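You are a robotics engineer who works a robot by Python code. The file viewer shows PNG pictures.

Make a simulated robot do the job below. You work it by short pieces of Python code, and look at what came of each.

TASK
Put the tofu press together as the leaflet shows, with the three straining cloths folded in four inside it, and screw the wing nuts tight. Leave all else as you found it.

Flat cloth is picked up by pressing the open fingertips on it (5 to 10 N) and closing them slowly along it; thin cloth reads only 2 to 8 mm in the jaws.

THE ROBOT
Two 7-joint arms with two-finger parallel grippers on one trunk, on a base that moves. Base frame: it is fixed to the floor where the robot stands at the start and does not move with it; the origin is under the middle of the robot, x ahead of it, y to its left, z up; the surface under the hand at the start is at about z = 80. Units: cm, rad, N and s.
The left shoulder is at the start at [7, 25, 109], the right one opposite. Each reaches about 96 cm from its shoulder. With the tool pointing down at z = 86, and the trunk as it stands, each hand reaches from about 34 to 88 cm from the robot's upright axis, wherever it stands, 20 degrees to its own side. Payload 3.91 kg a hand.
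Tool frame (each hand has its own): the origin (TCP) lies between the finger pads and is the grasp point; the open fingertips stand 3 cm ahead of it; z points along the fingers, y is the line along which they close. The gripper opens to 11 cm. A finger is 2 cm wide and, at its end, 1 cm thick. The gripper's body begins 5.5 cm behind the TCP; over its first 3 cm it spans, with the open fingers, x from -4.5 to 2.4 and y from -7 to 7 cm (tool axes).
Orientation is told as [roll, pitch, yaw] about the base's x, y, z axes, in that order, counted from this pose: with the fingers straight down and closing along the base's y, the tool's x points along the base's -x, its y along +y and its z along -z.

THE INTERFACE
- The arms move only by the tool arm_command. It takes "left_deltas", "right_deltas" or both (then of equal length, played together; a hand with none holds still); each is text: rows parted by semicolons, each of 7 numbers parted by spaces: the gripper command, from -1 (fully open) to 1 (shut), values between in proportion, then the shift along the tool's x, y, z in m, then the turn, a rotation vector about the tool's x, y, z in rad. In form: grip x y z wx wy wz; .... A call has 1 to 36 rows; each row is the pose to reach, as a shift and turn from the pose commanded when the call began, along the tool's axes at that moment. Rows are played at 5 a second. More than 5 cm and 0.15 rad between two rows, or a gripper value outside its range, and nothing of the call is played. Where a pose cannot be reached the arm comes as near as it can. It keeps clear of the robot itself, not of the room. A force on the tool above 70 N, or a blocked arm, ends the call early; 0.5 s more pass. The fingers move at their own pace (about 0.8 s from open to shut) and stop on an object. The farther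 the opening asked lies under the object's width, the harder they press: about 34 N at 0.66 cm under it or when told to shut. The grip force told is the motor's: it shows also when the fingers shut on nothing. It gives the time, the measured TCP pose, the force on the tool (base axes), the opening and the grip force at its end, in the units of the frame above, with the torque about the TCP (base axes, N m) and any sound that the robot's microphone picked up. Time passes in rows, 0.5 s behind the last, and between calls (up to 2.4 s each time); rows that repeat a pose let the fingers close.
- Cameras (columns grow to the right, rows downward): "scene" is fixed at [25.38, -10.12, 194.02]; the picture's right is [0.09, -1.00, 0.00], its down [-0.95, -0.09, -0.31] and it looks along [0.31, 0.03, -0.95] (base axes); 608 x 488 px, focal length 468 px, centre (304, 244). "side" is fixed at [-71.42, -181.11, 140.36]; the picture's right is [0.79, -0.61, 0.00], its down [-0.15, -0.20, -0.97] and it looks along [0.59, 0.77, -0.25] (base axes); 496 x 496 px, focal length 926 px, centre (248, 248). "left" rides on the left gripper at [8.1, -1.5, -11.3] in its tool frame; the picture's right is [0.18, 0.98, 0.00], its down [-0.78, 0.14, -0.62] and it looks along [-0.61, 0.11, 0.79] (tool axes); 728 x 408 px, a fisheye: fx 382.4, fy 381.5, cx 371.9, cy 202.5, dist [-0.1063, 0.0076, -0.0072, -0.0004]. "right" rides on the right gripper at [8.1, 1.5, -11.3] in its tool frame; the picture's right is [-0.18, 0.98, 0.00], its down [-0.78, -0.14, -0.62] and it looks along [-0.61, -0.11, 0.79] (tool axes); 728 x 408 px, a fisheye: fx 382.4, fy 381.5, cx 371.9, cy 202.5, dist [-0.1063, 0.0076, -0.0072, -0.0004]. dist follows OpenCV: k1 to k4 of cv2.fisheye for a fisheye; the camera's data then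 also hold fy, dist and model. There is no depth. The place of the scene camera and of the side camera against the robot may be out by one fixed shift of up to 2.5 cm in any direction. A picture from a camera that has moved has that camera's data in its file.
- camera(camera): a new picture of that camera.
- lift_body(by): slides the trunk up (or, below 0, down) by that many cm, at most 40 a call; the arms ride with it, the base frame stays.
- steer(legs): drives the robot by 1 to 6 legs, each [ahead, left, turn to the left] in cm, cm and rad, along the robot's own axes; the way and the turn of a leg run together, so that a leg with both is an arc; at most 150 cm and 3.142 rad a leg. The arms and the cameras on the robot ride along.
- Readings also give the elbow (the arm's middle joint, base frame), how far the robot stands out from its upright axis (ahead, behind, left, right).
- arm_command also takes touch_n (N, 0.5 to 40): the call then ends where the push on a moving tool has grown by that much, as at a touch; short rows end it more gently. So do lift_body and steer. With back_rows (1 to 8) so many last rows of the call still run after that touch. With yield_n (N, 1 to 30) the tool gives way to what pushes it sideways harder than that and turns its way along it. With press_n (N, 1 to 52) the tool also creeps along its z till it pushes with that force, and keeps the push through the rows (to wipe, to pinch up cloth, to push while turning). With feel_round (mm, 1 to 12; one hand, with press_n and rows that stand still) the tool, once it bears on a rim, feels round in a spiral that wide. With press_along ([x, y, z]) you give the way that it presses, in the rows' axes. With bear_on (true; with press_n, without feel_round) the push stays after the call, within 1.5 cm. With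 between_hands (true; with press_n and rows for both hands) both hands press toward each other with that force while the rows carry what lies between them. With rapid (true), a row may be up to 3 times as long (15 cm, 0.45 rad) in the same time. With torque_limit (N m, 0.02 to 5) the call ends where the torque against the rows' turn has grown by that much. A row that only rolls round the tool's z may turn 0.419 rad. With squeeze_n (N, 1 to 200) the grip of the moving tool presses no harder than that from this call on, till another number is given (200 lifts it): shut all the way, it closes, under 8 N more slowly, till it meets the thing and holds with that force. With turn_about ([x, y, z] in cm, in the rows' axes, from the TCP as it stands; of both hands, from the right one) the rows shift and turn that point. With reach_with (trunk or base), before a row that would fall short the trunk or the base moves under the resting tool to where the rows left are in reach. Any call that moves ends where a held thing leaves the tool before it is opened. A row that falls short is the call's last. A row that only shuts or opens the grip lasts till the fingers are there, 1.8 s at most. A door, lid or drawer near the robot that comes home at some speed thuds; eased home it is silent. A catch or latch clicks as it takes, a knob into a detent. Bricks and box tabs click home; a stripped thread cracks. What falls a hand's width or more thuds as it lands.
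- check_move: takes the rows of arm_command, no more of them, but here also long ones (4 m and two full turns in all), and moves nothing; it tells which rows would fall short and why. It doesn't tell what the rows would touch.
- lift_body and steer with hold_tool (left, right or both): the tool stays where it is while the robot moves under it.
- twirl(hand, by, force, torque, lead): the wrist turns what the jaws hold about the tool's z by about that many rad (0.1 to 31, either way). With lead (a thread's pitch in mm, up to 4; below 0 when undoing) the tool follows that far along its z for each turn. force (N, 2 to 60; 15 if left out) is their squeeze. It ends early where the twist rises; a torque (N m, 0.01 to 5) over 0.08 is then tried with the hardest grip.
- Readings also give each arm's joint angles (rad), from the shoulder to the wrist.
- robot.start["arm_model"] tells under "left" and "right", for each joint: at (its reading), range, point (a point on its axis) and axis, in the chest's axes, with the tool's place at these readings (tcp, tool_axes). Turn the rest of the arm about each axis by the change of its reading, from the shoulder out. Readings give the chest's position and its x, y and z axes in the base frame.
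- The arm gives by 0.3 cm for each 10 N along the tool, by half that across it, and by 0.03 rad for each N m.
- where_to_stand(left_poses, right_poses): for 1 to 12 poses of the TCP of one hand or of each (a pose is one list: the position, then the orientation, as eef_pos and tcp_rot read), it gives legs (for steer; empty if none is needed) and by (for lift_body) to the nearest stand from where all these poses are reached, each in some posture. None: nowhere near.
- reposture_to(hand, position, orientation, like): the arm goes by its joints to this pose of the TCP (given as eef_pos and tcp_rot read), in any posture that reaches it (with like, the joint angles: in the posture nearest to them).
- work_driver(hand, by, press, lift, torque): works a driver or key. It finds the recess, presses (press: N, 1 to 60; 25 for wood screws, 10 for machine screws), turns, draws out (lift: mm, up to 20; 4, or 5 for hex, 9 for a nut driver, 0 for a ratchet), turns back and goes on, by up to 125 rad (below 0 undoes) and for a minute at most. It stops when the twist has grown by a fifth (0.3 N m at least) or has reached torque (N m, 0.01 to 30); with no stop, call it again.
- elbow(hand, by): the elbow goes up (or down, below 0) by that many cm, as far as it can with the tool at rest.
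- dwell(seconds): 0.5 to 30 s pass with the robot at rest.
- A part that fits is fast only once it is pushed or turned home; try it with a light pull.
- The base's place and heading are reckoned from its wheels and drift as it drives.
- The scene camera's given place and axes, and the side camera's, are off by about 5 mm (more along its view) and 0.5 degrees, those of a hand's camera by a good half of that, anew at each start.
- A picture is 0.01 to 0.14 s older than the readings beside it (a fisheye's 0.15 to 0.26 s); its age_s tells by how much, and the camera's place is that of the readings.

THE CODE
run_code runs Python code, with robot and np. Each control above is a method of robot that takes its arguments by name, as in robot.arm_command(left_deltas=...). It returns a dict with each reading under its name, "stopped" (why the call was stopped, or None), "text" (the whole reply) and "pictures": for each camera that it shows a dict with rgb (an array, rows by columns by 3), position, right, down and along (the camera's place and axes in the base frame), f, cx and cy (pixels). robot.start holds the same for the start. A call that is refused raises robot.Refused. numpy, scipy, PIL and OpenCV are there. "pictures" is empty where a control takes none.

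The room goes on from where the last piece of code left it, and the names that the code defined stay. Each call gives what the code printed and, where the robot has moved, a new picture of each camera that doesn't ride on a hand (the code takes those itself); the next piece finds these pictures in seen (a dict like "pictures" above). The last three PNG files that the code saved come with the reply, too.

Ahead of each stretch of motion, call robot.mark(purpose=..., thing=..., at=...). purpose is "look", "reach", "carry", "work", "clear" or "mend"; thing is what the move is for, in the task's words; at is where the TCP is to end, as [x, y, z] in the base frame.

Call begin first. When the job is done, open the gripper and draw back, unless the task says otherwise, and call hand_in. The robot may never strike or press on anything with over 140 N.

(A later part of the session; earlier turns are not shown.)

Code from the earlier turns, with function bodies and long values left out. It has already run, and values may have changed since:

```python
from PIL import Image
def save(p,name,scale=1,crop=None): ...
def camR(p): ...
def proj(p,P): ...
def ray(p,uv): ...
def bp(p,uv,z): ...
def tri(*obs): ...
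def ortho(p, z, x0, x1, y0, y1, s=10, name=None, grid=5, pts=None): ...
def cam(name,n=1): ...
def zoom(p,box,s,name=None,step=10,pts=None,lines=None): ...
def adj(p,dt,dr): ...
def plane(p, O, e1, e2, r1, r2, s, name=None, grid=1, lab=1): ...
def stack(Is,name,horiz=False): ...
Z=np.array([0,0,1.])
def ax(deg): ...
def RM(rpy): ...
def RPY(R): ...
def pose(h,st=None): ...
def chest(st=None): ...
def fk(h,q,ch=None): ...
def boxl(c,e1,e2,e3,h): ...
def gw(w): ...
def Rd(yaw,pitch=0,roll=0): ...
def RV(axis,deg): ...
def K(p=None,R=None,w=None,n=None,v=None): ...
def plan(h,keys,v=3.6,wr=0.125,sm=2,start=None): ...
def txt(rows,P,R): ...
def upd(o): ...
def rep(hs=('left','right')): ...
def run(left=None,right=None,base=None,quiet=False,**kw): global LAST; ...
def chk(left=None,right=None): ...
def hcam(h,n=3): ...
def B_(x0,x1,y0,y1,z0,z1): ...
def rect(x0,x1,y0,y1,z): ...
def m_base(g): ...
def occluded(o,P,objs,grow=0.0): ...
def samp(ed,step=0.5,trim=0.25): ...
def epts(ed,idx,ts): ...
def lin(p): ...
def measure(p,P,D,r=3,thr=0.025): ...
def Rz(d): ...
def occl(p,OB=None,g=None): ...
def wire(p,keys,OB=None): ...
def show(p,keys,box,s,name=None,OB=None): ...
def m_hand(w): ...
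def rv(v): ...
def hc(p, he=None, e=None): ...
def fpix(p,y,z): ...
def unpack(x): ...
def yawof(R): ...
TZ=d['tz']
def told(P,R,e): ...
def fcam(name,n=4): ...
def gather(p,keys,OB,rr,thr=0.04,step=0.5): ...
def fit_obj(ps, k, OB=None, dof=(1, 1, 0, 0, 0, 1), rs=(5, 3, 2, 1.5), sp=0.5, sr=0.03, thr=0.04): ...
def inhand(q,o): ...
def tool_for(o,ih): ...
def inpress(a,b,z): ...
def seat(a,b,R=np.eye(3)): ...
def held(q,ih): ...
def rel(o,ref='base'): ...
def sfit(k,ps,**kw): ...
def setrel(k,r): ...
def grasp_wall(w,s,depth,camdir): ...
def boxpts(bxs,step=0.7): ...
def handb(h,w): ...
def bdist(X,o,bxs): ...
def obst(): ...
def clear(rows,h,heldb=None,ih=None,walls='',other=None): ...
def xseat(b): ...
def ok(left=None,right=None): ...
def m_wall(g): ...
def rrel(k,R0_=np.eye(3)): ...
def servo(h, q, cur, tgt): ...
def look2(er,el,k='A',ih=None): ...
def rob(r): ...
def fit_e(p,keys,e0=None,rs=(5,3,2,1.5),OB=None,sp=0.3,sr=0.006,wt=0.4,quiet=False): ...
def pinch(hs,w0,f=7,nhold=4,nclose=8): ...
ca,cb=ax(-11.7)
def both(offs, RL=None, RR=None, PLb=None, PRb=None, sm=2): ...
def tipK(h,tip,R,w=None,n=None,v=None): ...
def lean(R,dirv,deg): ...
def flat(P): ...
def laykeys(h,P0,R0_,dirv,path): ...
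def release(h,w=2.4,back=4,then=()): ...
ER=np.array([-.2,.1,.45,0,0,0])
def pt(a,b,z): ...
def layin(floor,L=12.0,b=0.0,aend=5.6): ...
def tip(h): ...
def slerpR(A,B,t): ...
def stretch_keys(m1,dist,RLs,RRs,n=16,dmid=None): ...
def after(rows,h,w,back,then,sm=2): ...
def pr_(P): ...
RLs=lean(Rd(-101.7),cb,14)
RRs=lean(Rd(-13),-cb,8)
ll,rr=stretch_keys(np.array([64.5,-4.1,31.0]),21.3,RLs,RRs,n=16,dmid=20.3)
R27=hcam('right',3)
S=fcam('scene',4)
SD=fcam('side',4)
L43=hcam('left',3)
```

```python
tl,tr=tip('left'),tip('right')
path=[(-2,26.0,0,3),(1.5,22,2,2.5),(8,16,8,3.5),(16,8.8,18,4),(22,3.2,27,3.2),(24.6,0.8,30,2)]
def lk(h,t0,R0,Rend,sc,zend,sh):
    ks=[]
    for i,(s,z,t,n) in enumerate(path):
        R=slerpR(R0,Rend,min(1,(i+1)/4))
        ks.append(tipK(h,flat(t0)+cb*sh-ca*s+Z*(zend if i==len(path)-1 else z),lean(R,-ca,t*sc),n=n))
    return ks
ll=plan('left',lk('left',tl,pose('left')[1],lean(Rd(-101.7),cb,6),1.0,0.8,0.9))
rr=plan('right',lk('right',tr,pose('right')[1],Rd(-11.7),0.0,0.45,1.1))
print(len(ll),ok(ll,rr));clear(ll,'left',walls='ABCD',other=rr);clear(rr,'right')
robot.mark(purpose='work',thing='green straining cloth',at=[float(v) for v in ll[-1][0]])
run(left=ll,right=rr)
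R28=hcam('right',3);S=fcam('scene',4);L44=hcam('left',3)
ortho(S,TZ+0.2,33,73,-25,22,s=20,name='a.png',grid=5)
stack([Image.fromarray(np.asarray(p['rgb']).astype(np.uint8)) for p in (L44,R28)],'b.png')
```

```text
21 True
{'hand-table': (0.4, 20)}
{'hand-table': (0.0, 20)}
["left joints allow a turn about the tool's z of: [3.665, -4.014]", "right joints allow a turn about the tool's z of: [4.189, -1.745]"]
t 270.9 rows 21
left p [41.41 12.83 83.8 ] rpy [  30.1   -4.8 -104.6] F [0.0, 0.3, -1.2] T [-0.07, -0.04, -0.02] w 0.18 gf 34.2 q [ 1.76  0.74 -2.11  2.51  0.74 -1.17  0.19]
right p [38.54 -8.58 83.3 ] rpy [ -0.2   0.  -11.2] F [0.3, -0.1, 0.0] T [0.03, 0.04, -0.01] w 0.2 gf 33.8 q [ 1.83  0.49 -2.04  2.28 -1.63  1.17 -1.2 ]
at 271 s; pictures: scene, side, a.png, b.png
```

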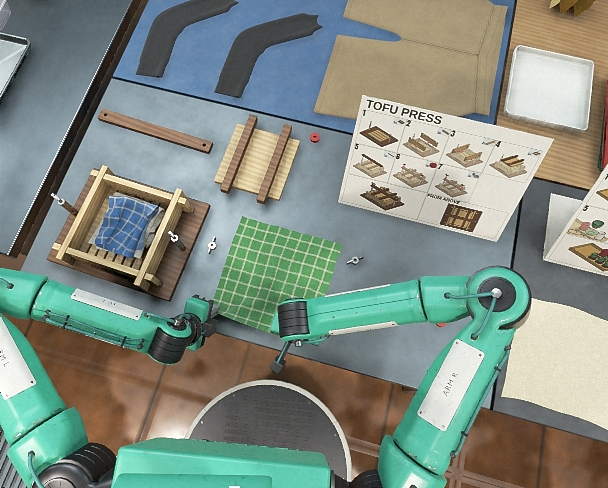

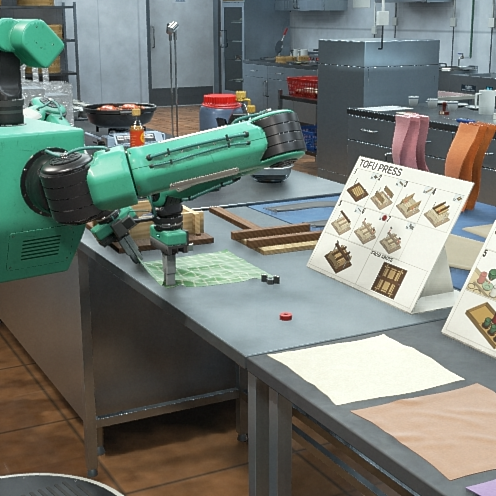

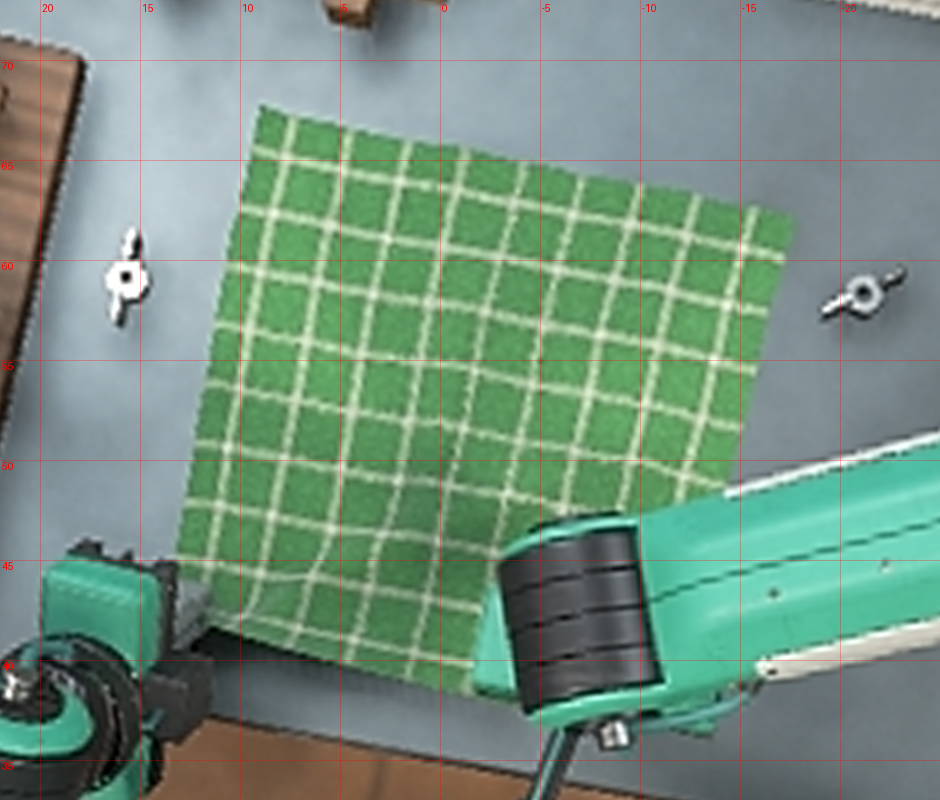

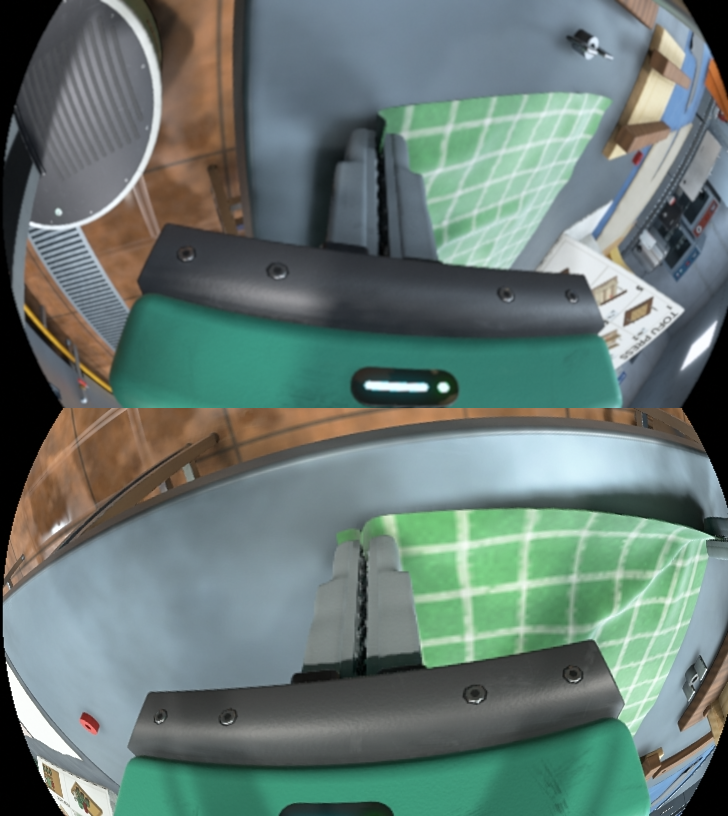

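```python
P,R=pose('right')
rr=[(P,R,1.0)]*3+[(P-cb*w/2,R,gw(w+0.1)) for w in np.linspace(0,3.9,6)[1:]]
robot.mark(purpose='work',thing='green straining cloth',at=[float(v) for v in rr[-1][0]])
run(right=rr,press_n=4)
R29=hcam('right',2)
Image.fromarray(np.asarray(R29['rgb']).astype(np.uint8)).resize((1456,816),Image.BICUBIC).save('a.png')
```

```text
["right joints allow a turn about the tool's z of: [4.189, -1.745]"]
t 273.0 rows 8
right p [ 38.13 -10.47  82.9 ] rpy [ -0.1   0.2 -11.2] F [0.6, 0.2, 1.7] T [0.09, 0.06, 0.0] w 3.98 gf 0.2 q [ 1.82  0.55 -2.06  2.31 -1.65  1.16 -1.22]
at 273 s; pictures: scene, side, a.png
```

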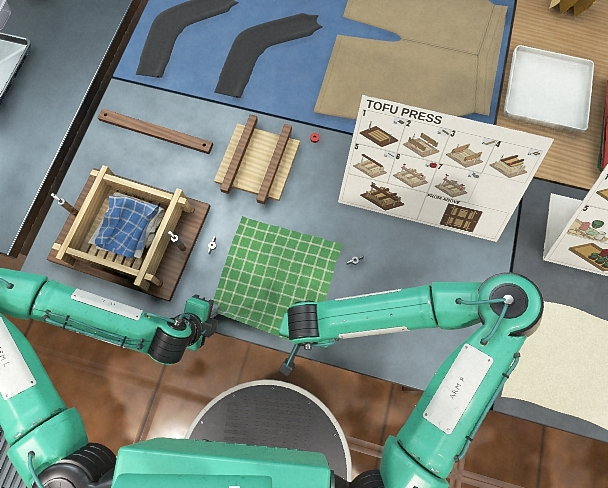

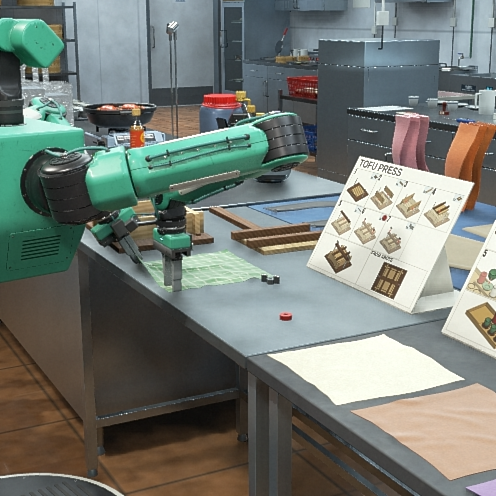

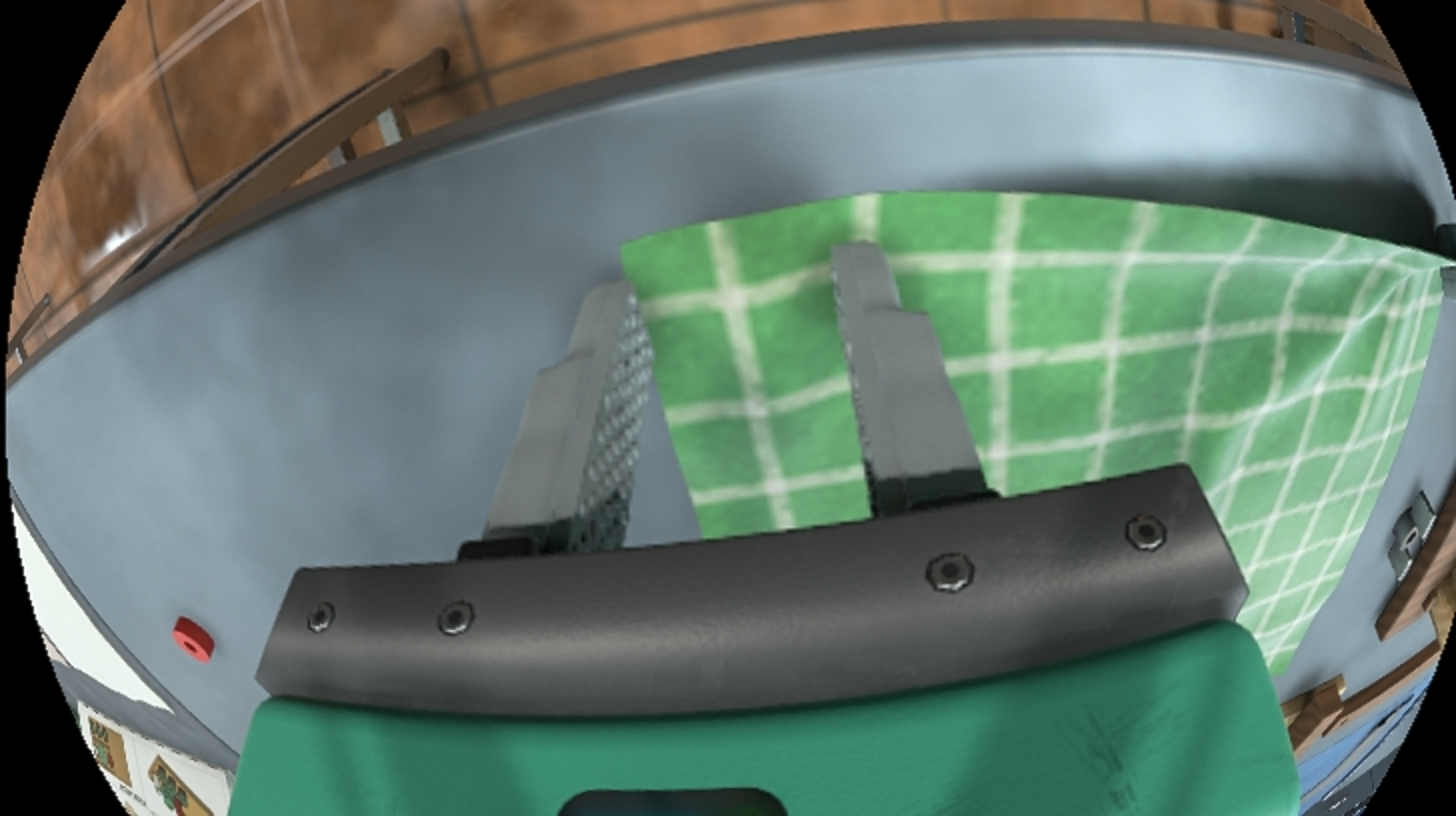

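```python
pL=np.array([53.8,8.98,0]);pR=np.array([49.44+0.2,-12.24-0.1,0])
RLv=Rd(-101.7);RRv=Rd(-101.7)
P,R=pose('left')
ll=[(P,R,gw(2.6))]*2+plan('left',[K(P-3.5*R[:,2]-ca*0.8,v=2.0),tipK('left',pL-ca*6+Z*6.5,slerpR(R,RLv,.6),4.2,n=4),tipK('left',pL+Z*4,RLv,5,n=4),tipK('left',pL+Z*0.9,RLv,5,n=2)],start=(P,R,gw(2.6)))
P,R=pose('right')
rr=plan('right',[K(n=2),K(P+Z*3.5,n=2),tipK('right',pR+Z*4,RRv,5,n=12.5),tipK('right',pR+Z*0.9,RRv,5,n=2)])
print(len(ll),len(rr),ok(ll,rr));clear(ll,'left',walls='ABCD',other=rr)
robot.mark(purpose='reach',thing='green straining cloth',at=[float(v) for v in ll[-1][0]])
run(left=ll,right=rr)
R30=hcam('right',3);S=fcam('scene',4);L45=hcam('left',3)
ortho(S,TZ+0.2,33,73,-25,22,s=20,name='a.png',grid=5)
stack([Image.fromarray(np.asarray(p['rgb']).astype(np.uint8)).resize((1092,612),Image.BICUBIC) for p in (L45,R30)],'b.png')
```

```text
left hand would fall short: row 4, 5 (row 4: joint 4 at its end (1 is at the shoulder); short by 1.6 cm and 0.0 rad; another posture of the arm reaches the last pose; with reach_with the robot looks for a place from which the rows are in reach)
16 21 False
{'hand-posts': (2.8, 15), 'hand-table': (-0.3, 0)}
['left hand out of reach, approached as far as the arm can: row 4 (row 4: joint 4 at its end (1 is at the shoulder); short by 1.6 cm and 0.0 rad)', "left joints allow a turn about the tool's z of: [3.665, -4.014]", "right joints allow a turn about the tool's z of: [4.189, -1.745]"]
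t 274.5 rows 21
left p [41.21 12.88 84.15] rpy [  30.    -4.8 -104.6] F [0.1, 0.3, -1.1] T [-0.06, -0.05, -0.03] w 2.57 gf 0.1 q [ 1.76  0.74 -2.11  2.52  0.75 -1.18  0.19]
right p [ 38.08 -10.44  84.51] rpy [ -0.1   0.2 -11.2] F [0.4, -0.2, 0.0] T [0.03, 0.05, -0.01] w 3.96 gf 0.1 q [ 1.85  0.56 -2.04  2.32 -1.61  1.18 -1.23]
at 275 s; pictures: scene, side, a.png, b.png
```

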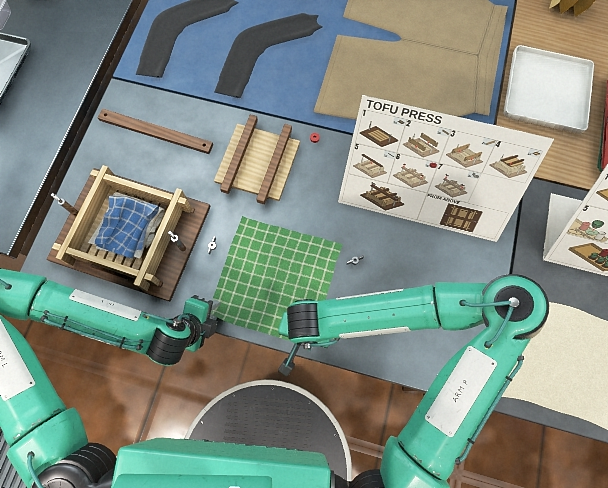

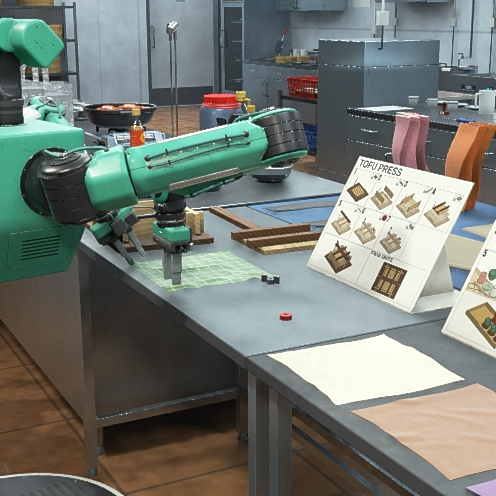

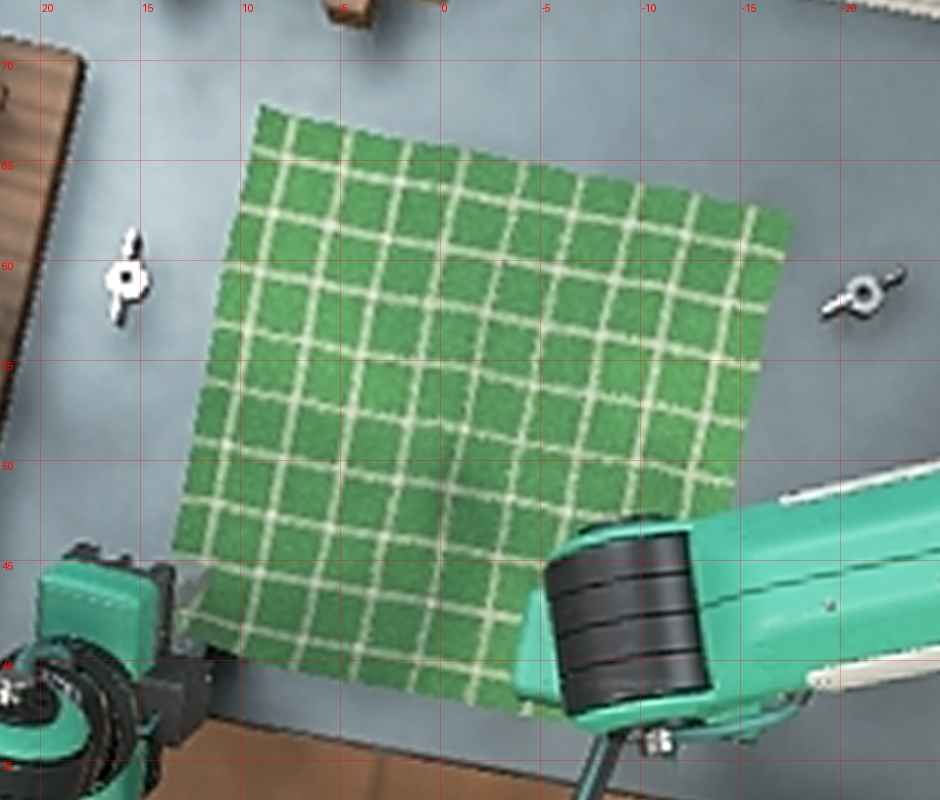

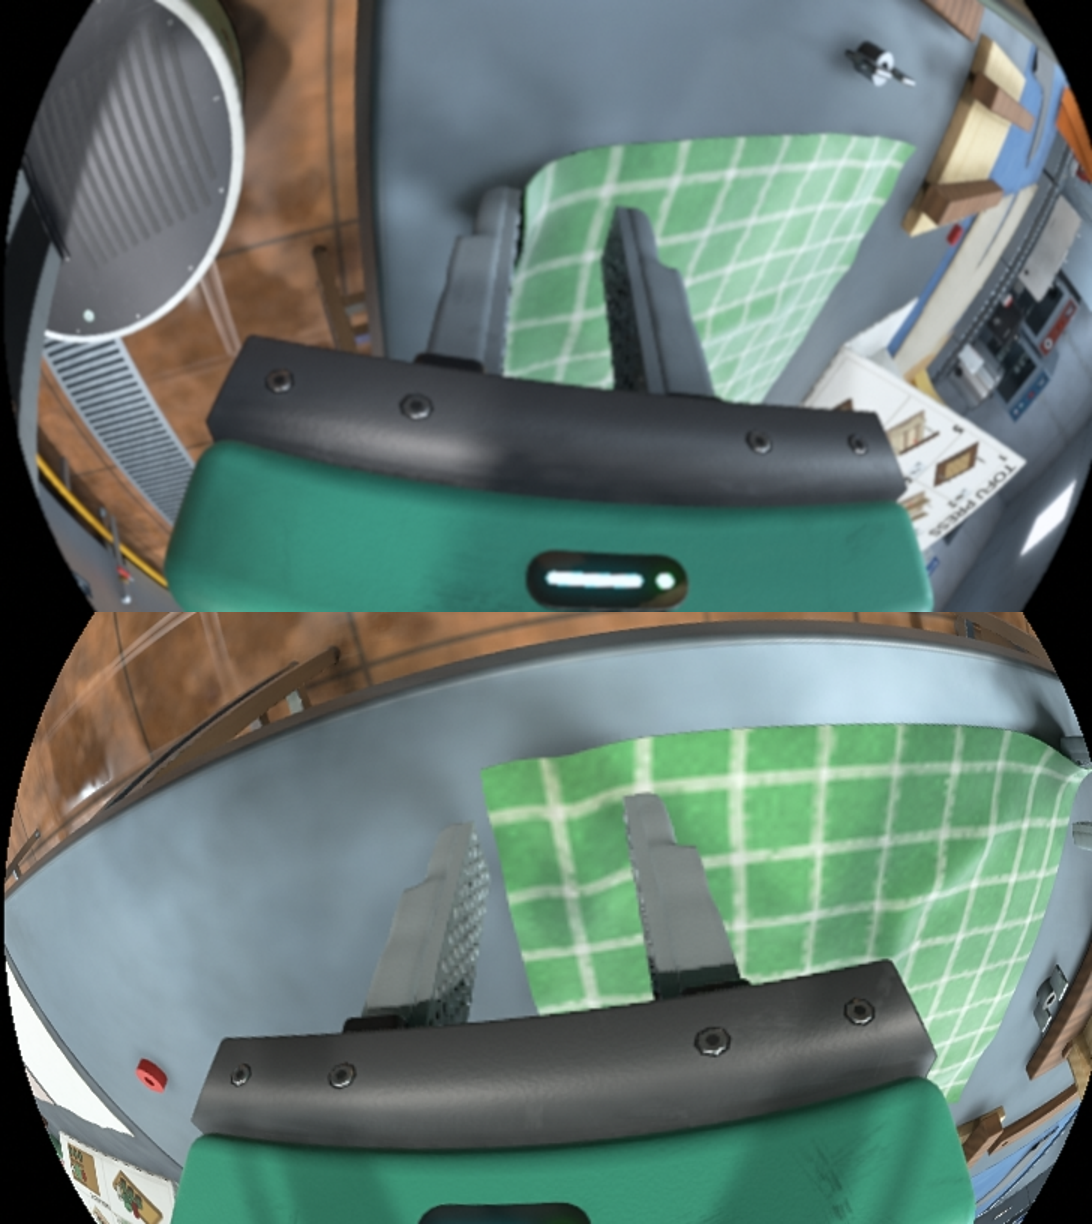

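```python
P,R=pose('left');t0=tip('left');print(t0)
ll=plan('left',[tipK('left',t0-ca*2.3+Z*1.0,slerpR(R,RLv,.42),2.6,n=3),tipK('left',t0-ca*2.0+Z*4.2,slerpR(R,RLv,.7),3.2,n=2.5),tipK('left',pL-ca*2+Z*4.5,RLv,5,n=5),tipK('left',pL+Z*3,RLv,5,n=1.5),tipK('left',pL+Z*0.9,RLv,5,n=2)])
P,R=pose('right')
rr=plan('right',[K(P+Z*2+ca,slerpR(R,RRv,.07),n=1.2),tipK('right',pR+Z*4,RRv,5,n=11.6),tipK('right',pR+Z*0.9,RRv,5,n=2)])
print(len(ll),len(rr));clear(ll,'left',walls='ABCD',other=rr)
assert ok(ll,rr)
robot.mark(purpose='reach',thing='green straining cloth',at=[float(v) for v in ll[-1][0]])
run(left=ll,right=rr)
R30=hcam('right',3);S=fcam('scene',4);L45=hcam('left',3)
ortho(S,TZ+0.2,33,73,-25,22,s=20,name='a.png',grid=5)
stack([Image.fromarray(np.asarray(p['rgb']).astype(np.uint8)).resize((1092,612),Image.BICUBIC) for p in (L45,R30)],'b.png')
```

```text
[42.6  12.29  1.08]
16 17
{'hand-posts': (2.8, 15), 'hand-table': (-0.3, 0)}
["left joints allow a turn about the tool's z of: [2.443, -3.665]", "right joints allow a turn about the tool's z of: [3.142, -2.967]"]
t 278.5 rows 17
left p [53.78  8.92 84.39] rpy [  -0.1   -0.1 -101.9] F [0.6, 0.2, -0.4] T [-0.02, 0.09, 0.01] w 5.08 gf 0.1 q [ 1.81  0.48 -2.    1.86  1.69 -1.2  -0.47]
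right p [ 49.67 -12.42  83.82] rpy [   0.2   -0.1 -101.8] F [0.6, -0.1, -0.1] T [0.02, 0.09, 0.0] w 4.97 gf 0.0 q [ 1.85  0.58 -2.07  2.02 -1.51  1.16  0.01]
at 279 s; pictures: scene, side, a.png, b.png
```

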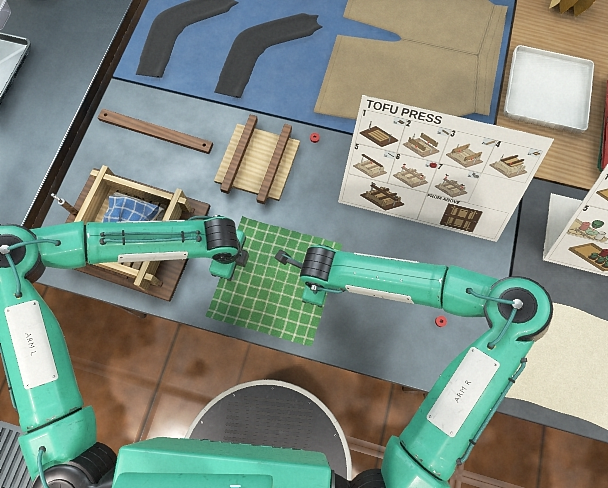

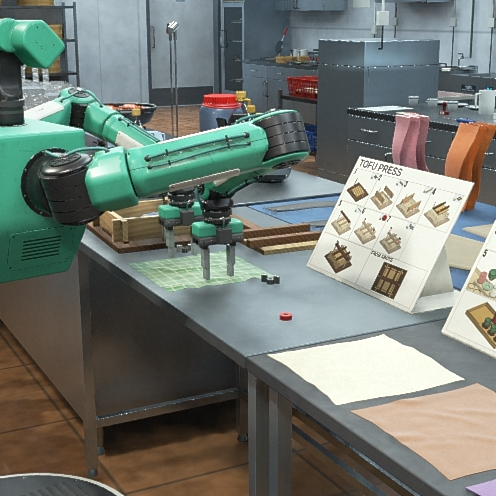

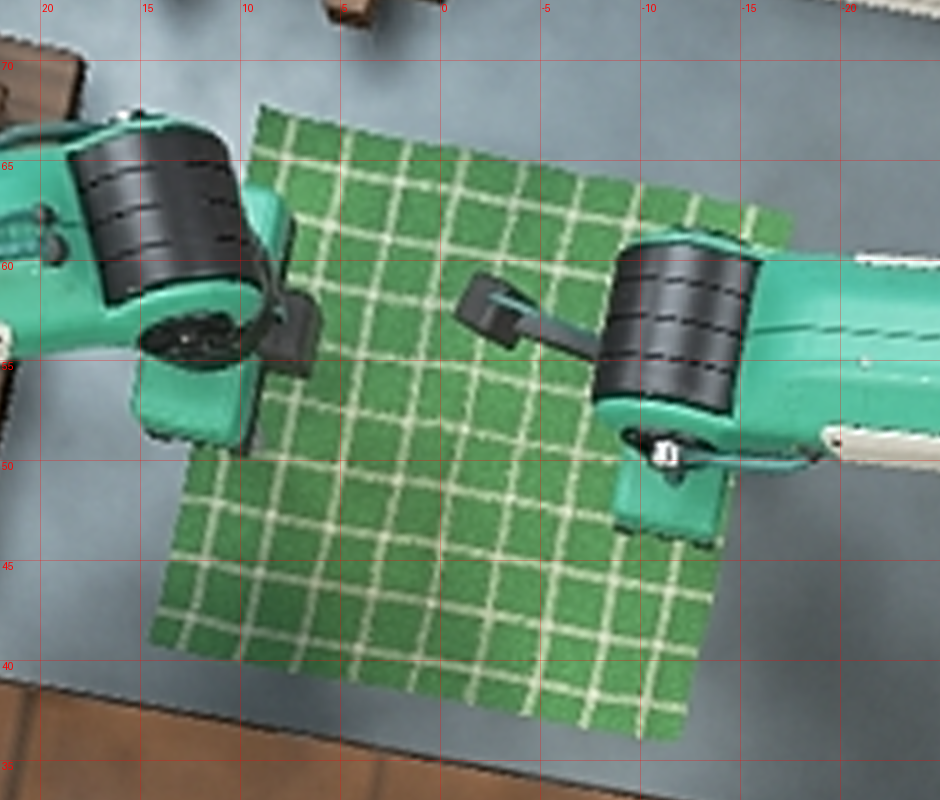

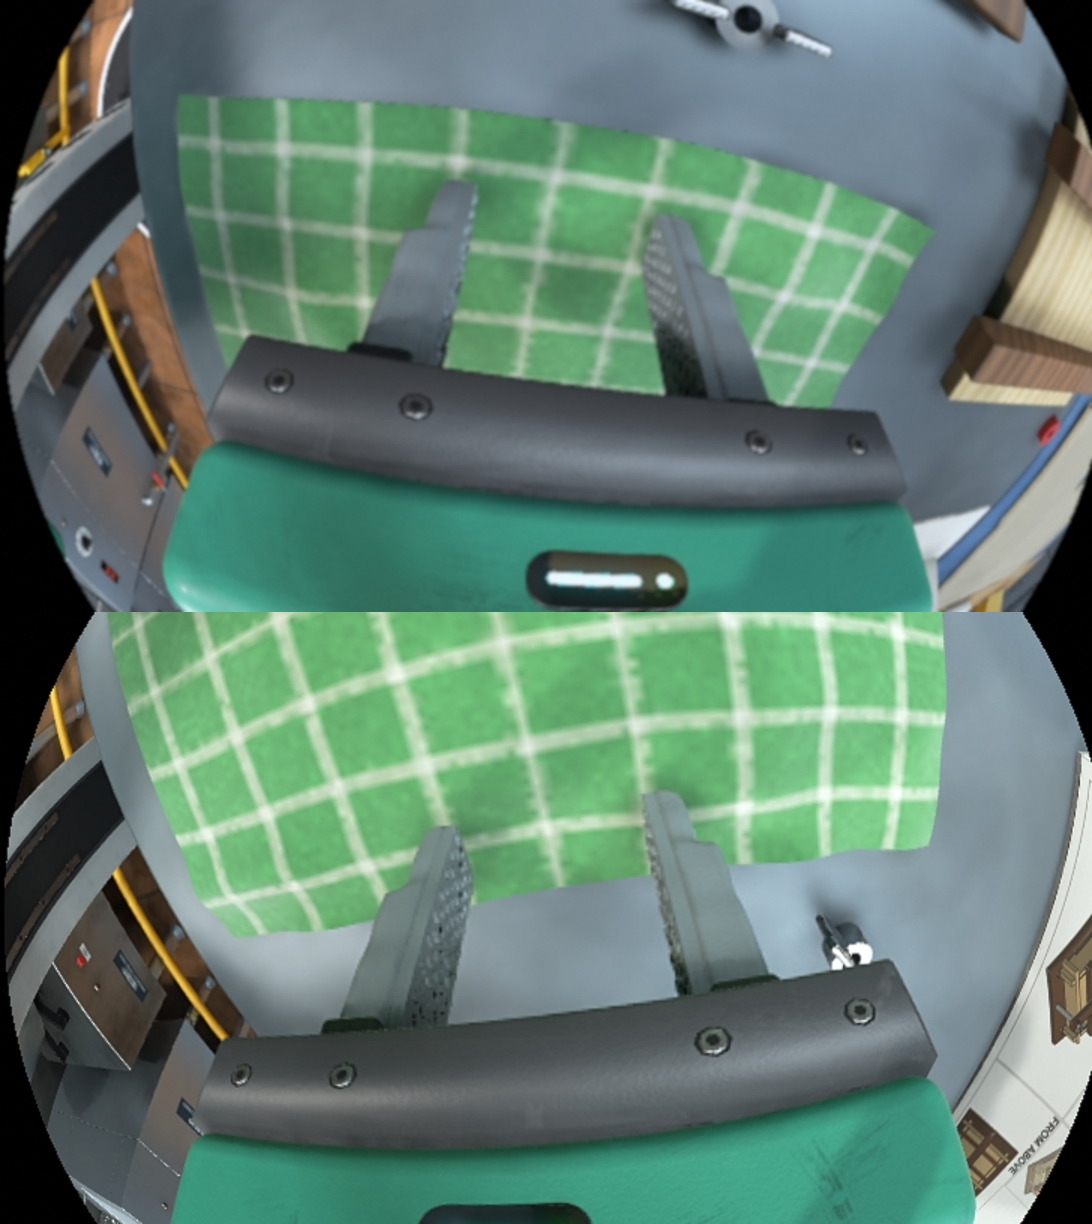

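```python
robot.mark(purpose='work',thing='green straining cloth',at=[53.8,9.0,83.4])
pinch(['left','right'],5.0,7,4,8)
tl,tr=tip('left'),tip('right');print(tl,tr)
R31=hcam('right',2);L46=hcam('left',2)
stack([Image.fromarray(np.asarray(p['rgb']).astype(np.uint8)).resize((1092,612),Image.BICUBIC) for p in (L46,R31)],'b.png')
```

```text
["left joints allow a turn about the tool's z of: [2.443, -3.491]", "right joints allow a turn about the tool's z of: [2.967, -2.967]"]
t 283.1 rows 14
left p [53.79  8.93 83.42] rpy [   0.     0.  -101.9] F [-0.6, 0.8, 6.7] T [0.0, 0.11, 0.02] w 0.2 gf 33.8 q [ 1.79  0.48 -2.01  1.85  1.67 -1.2  -0.47]
right p [ 49.72 -12.41  82.85] rpy [   0.1    0.1 -101.8] F [0.9, -0.4, 5.8] T [-0.03, 0.09, 0.01] w 0.2 gf 34.2 q [ 1.83  0.57 -2.08  2.01 -1.52  1.15  0.01]
[53.79  8.93 -0.06] [ 49.72 -12.4   -0.03]
at 283 s; pictures: scene, side, b.png
```

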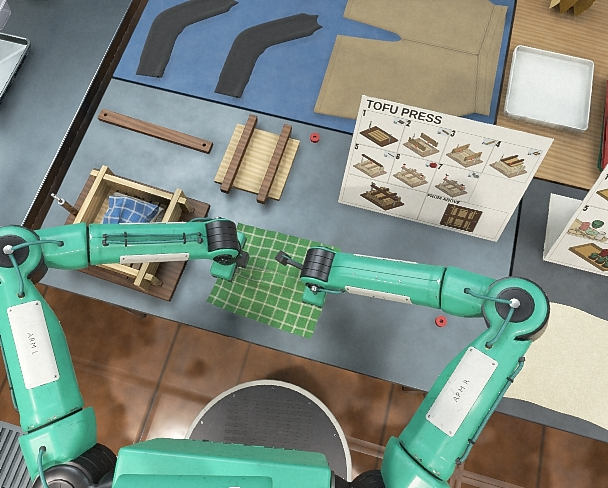

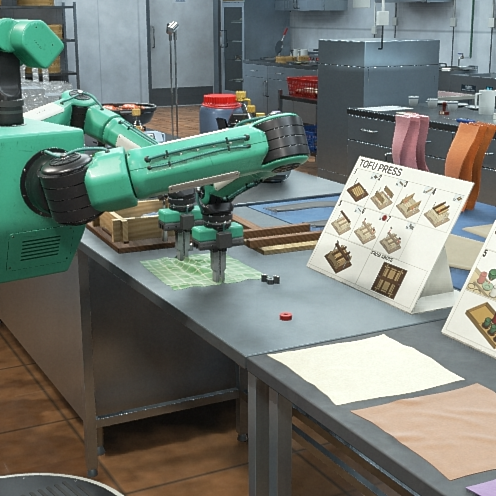

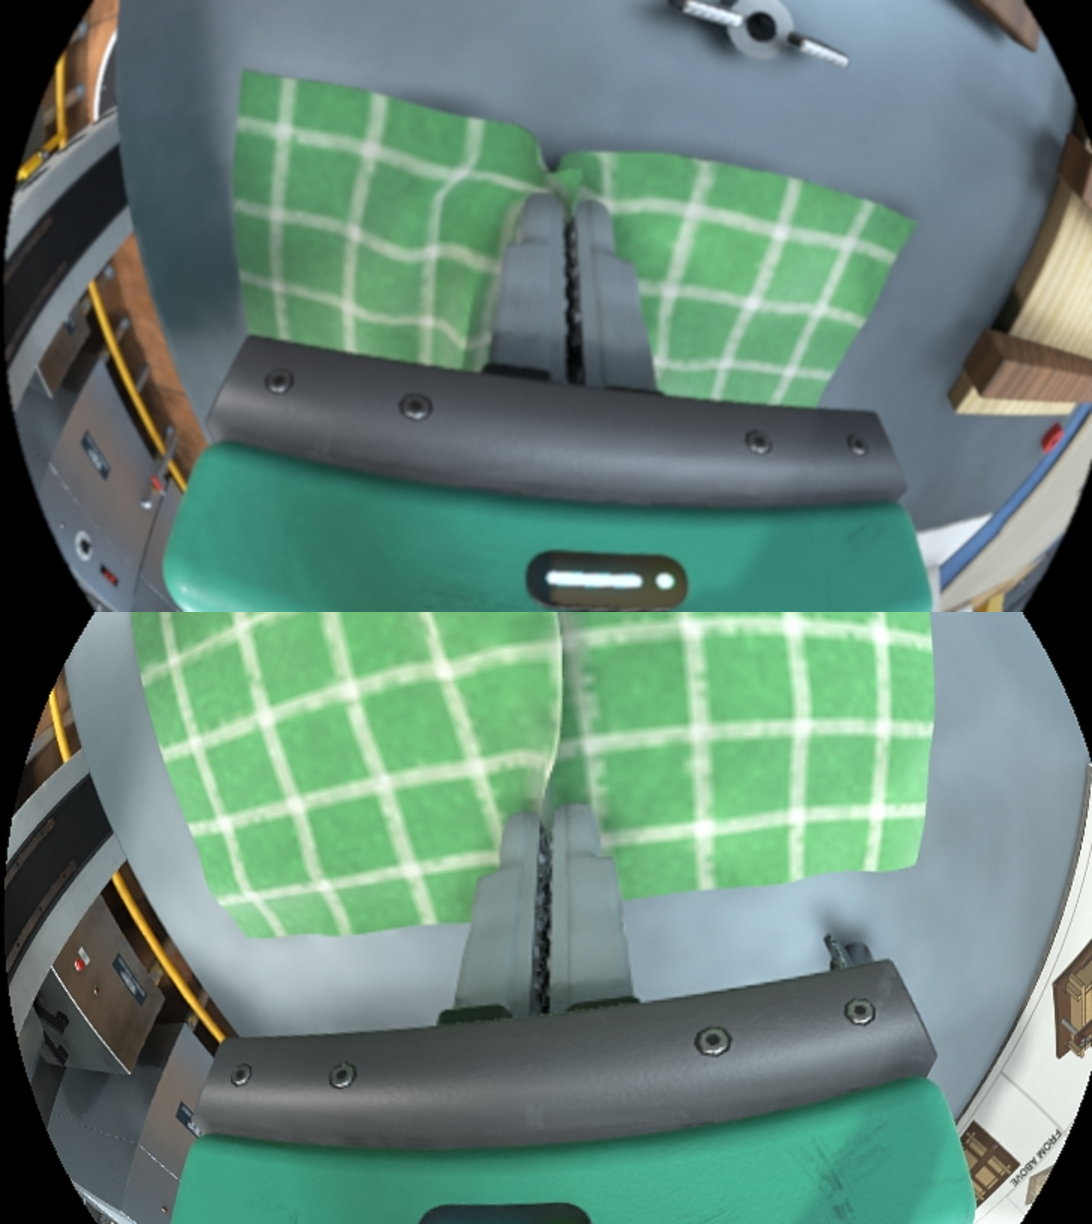

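```python
ll=plan('left',[tipK('left',flat(tl)+Z*8-ca*1.0,RLv,v=2.4),tipK('left',flat(tl)+Z*14.5-ca*5+cb*0.1,RLv,v=2.2)],sm=3)
rr=plan('right',[tipK('right',flat(tr)+Z*8-ca*1.0,RRv,v=2.4),tipK('right',flat(tr)+Z*14.5-ca*5-cb*0.1,RRv,v=2.2)],sm=3)
clear(ll,'left',walls='ABCD',other=rr);assert ok(ll,rr)
robot.mark(purpose='work',thing='green straining cloth',at=[float(v) for v in ll[-1][0]])
run(left=ll,right=rr)
R31=hcam('right',2);L46=hcam('left',2);SD=fcam('side',3)
stack([Image.fromarray(np.asarray(p['rgb']).astype(np.uint8)).resize((1092,612),Image.BICUBIC) for p in (L46,R31)],'b.png')
zoom(SD,(130,170,280,300),6,'c.png',10)
```

```text
{'hand-posts': (2.8, 0), 'hand-table': (0.6, 0)}
["left joints allow a turn about the tool's z of: [2.618, -3.84]", "right joints allow a turn about the tool's z of: [3.316, -3.142]"]
t 285.7 rows 10
left p [48.91 10.09 97.69] rpy [   0.1    0.  -101.6] F [0.5, -0.4, 0.0] T [0.05, 0.07, 0.0] w 0.2 gf 34.0 q [ 2.02  0.58 -1.87  2.01  1.89 -1.38 -0.43]
right p [ 44.7  -11.45  97.07] rpy [   0.2   -0.2 -101.9] F [0.4, -0.1, -0.3] T [0.03, 0.06, 0.0] w 0.2 gf 34.0 q [ 2.07  0.62 -1.91  2.15 -1.25  1.34  0.06]
at 286 s; pictures: scene, side, b.png, c.png
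```

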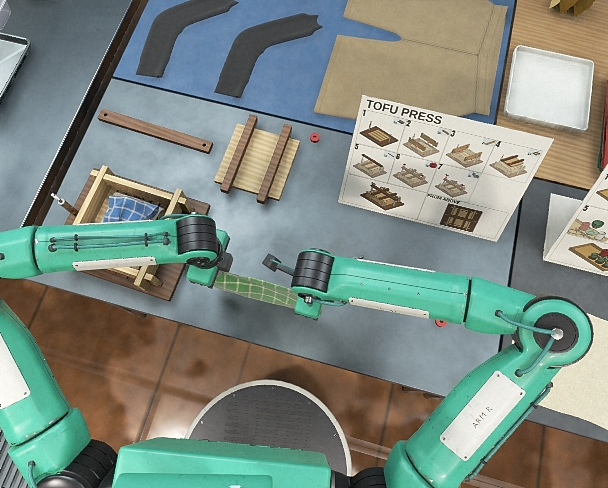

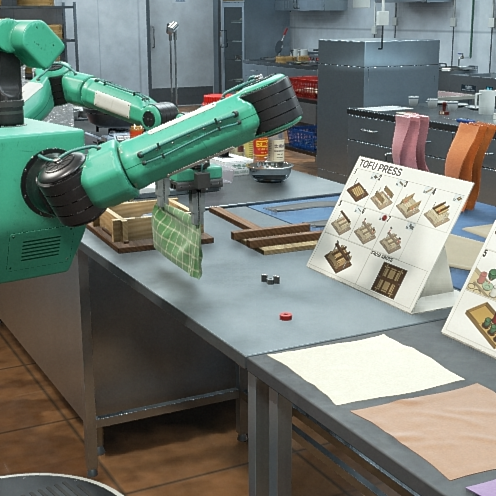

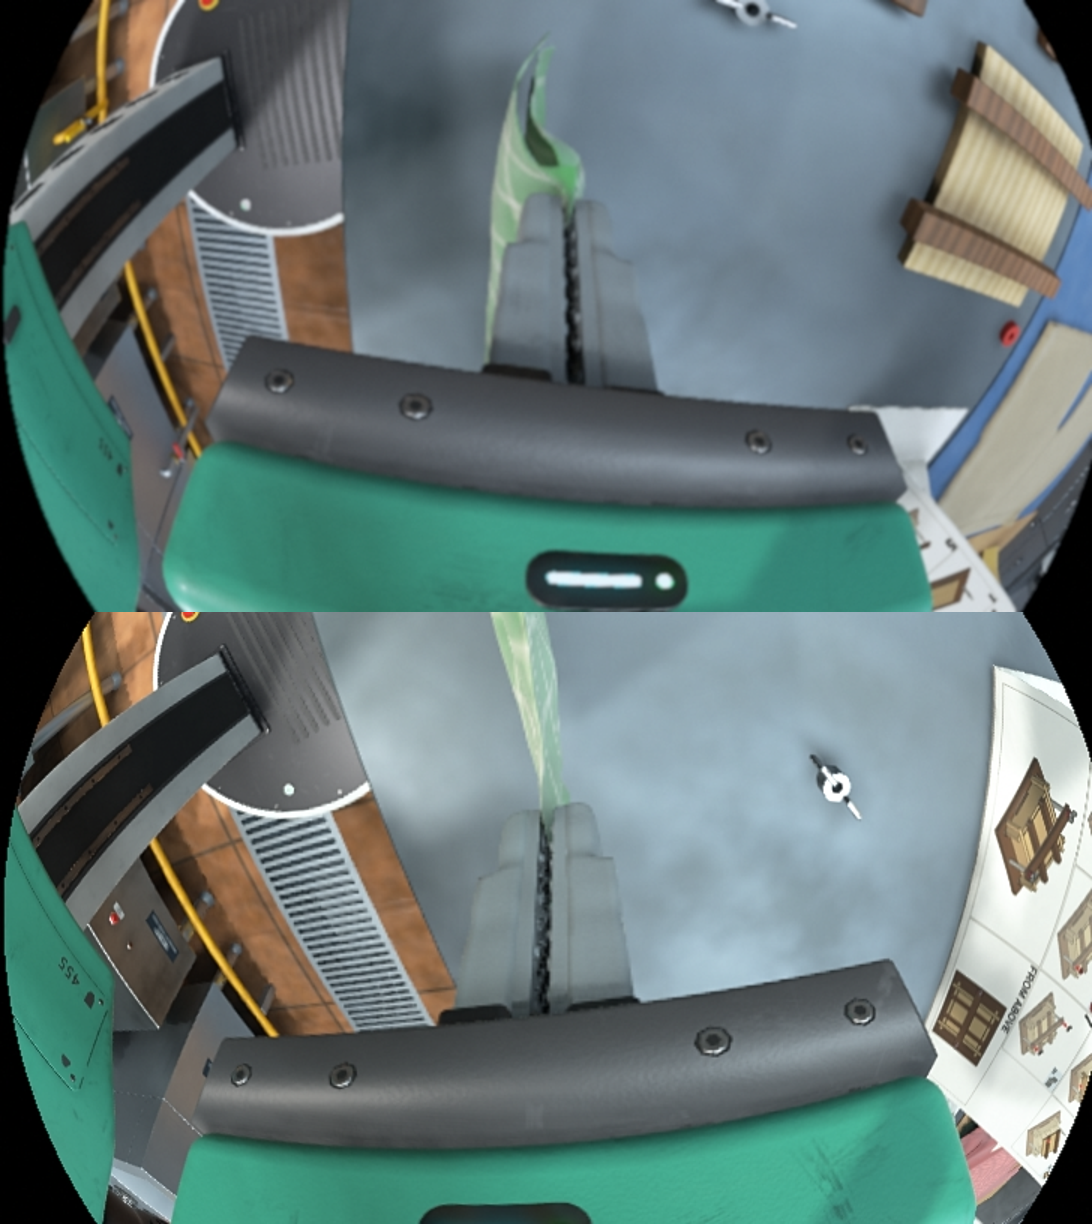

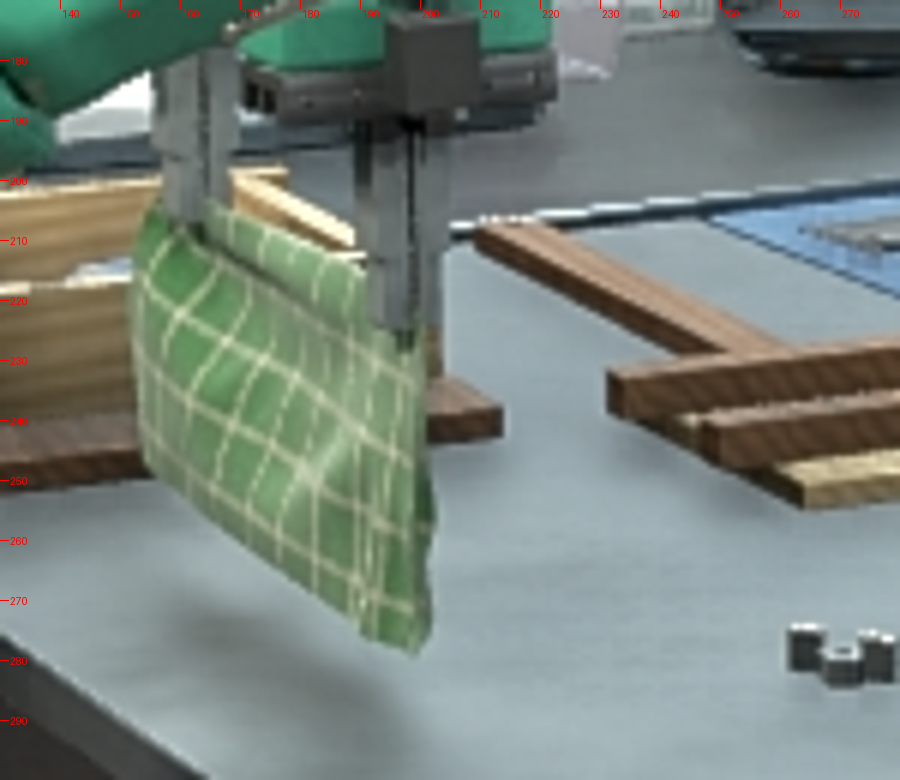

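```python
tl,tr=tip('left'),tip('right')
path=[(0.3,12.6,0,None,1.5),(2,10.8,0,None,1.5),(5.2,8.2,6,None,2),(12,2.4,22,None,4),(15.5,1.3,28,None,2.2)]
ll=plan('left',laykeys('left',tl,RLv,ca,path));rr=plan('right',laykeys('right',tr,RRv,ca,path))
mid=(flat(tl)+flat(tr))/2+ca*(15.5-4.5)
ll=after(ll,'left',2.2,3.5,[tipK('left',mid+cb*4+ca*2+Z*8,Rd(-60),5,n=6),tipK('left',mid+Z*7.5,Rd(-11.7),7,n=7)])
rr=after(rr,'right',2.2,3.5,[tipK('right',[56,-24,13],Rd(-101.7),n=7)])
clear(ll,'left',walls='ABCD',other=rr);clear(rr,'right');print(len(ll),len(rr));assert ok(ll,rr)
robot.mark(purpose='work',thing='green straining cloth',at=[float(v) for v in ll[13][0]])
run(left=ll,right=rr)
R32=hcam('right',3);S=fcam('scene',4);L47=hcam('left',3)
ortho(S,TZ+0.4,40,72,-25,22,s=20,name='a.png',grid=5)
stack([Image.fromarray(np.asarray(p['rgb']).astype(np.uint8)).resize((1092,612),Image.BICUBIC) for p in (L47,R32)],'b.png')
```

```text
{'hand-otherhand': (3.7, 32), 'hand-table': (0.5, 14)}
{'hand-table': (-0.1, 14)}
33 27
["left joints allow a turn about the tool's z of: [4.014, -2.269]", "right joints allow a turn about the tool's z of: [3.491, -2.618]"]
t 293.8 rows 33
left p [57.64 -2.86 90.98] rpy [ -0.4   0.2 -11.8] F [0.5, 0.1, 0.0] T [0.0, 0.08, 0.01] w 7.0 gf 0.1 q [ 1.98  0.15 -2.08  1.57  2.02 -1.16  1.02]
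right p [ 56.01 -24.01  95.87] rpy [  -0.3    0.1 -101.6] F [0.5, -0.3, 0.1] T [0.05, 0.07, 0.0] w 2.2 gf 0.1 q [ 2.    0.82 -1.97  1.87 -1.31  1.42 -0.4 ]
at 294 s; pictures: scene, side, a.png, b.png
```

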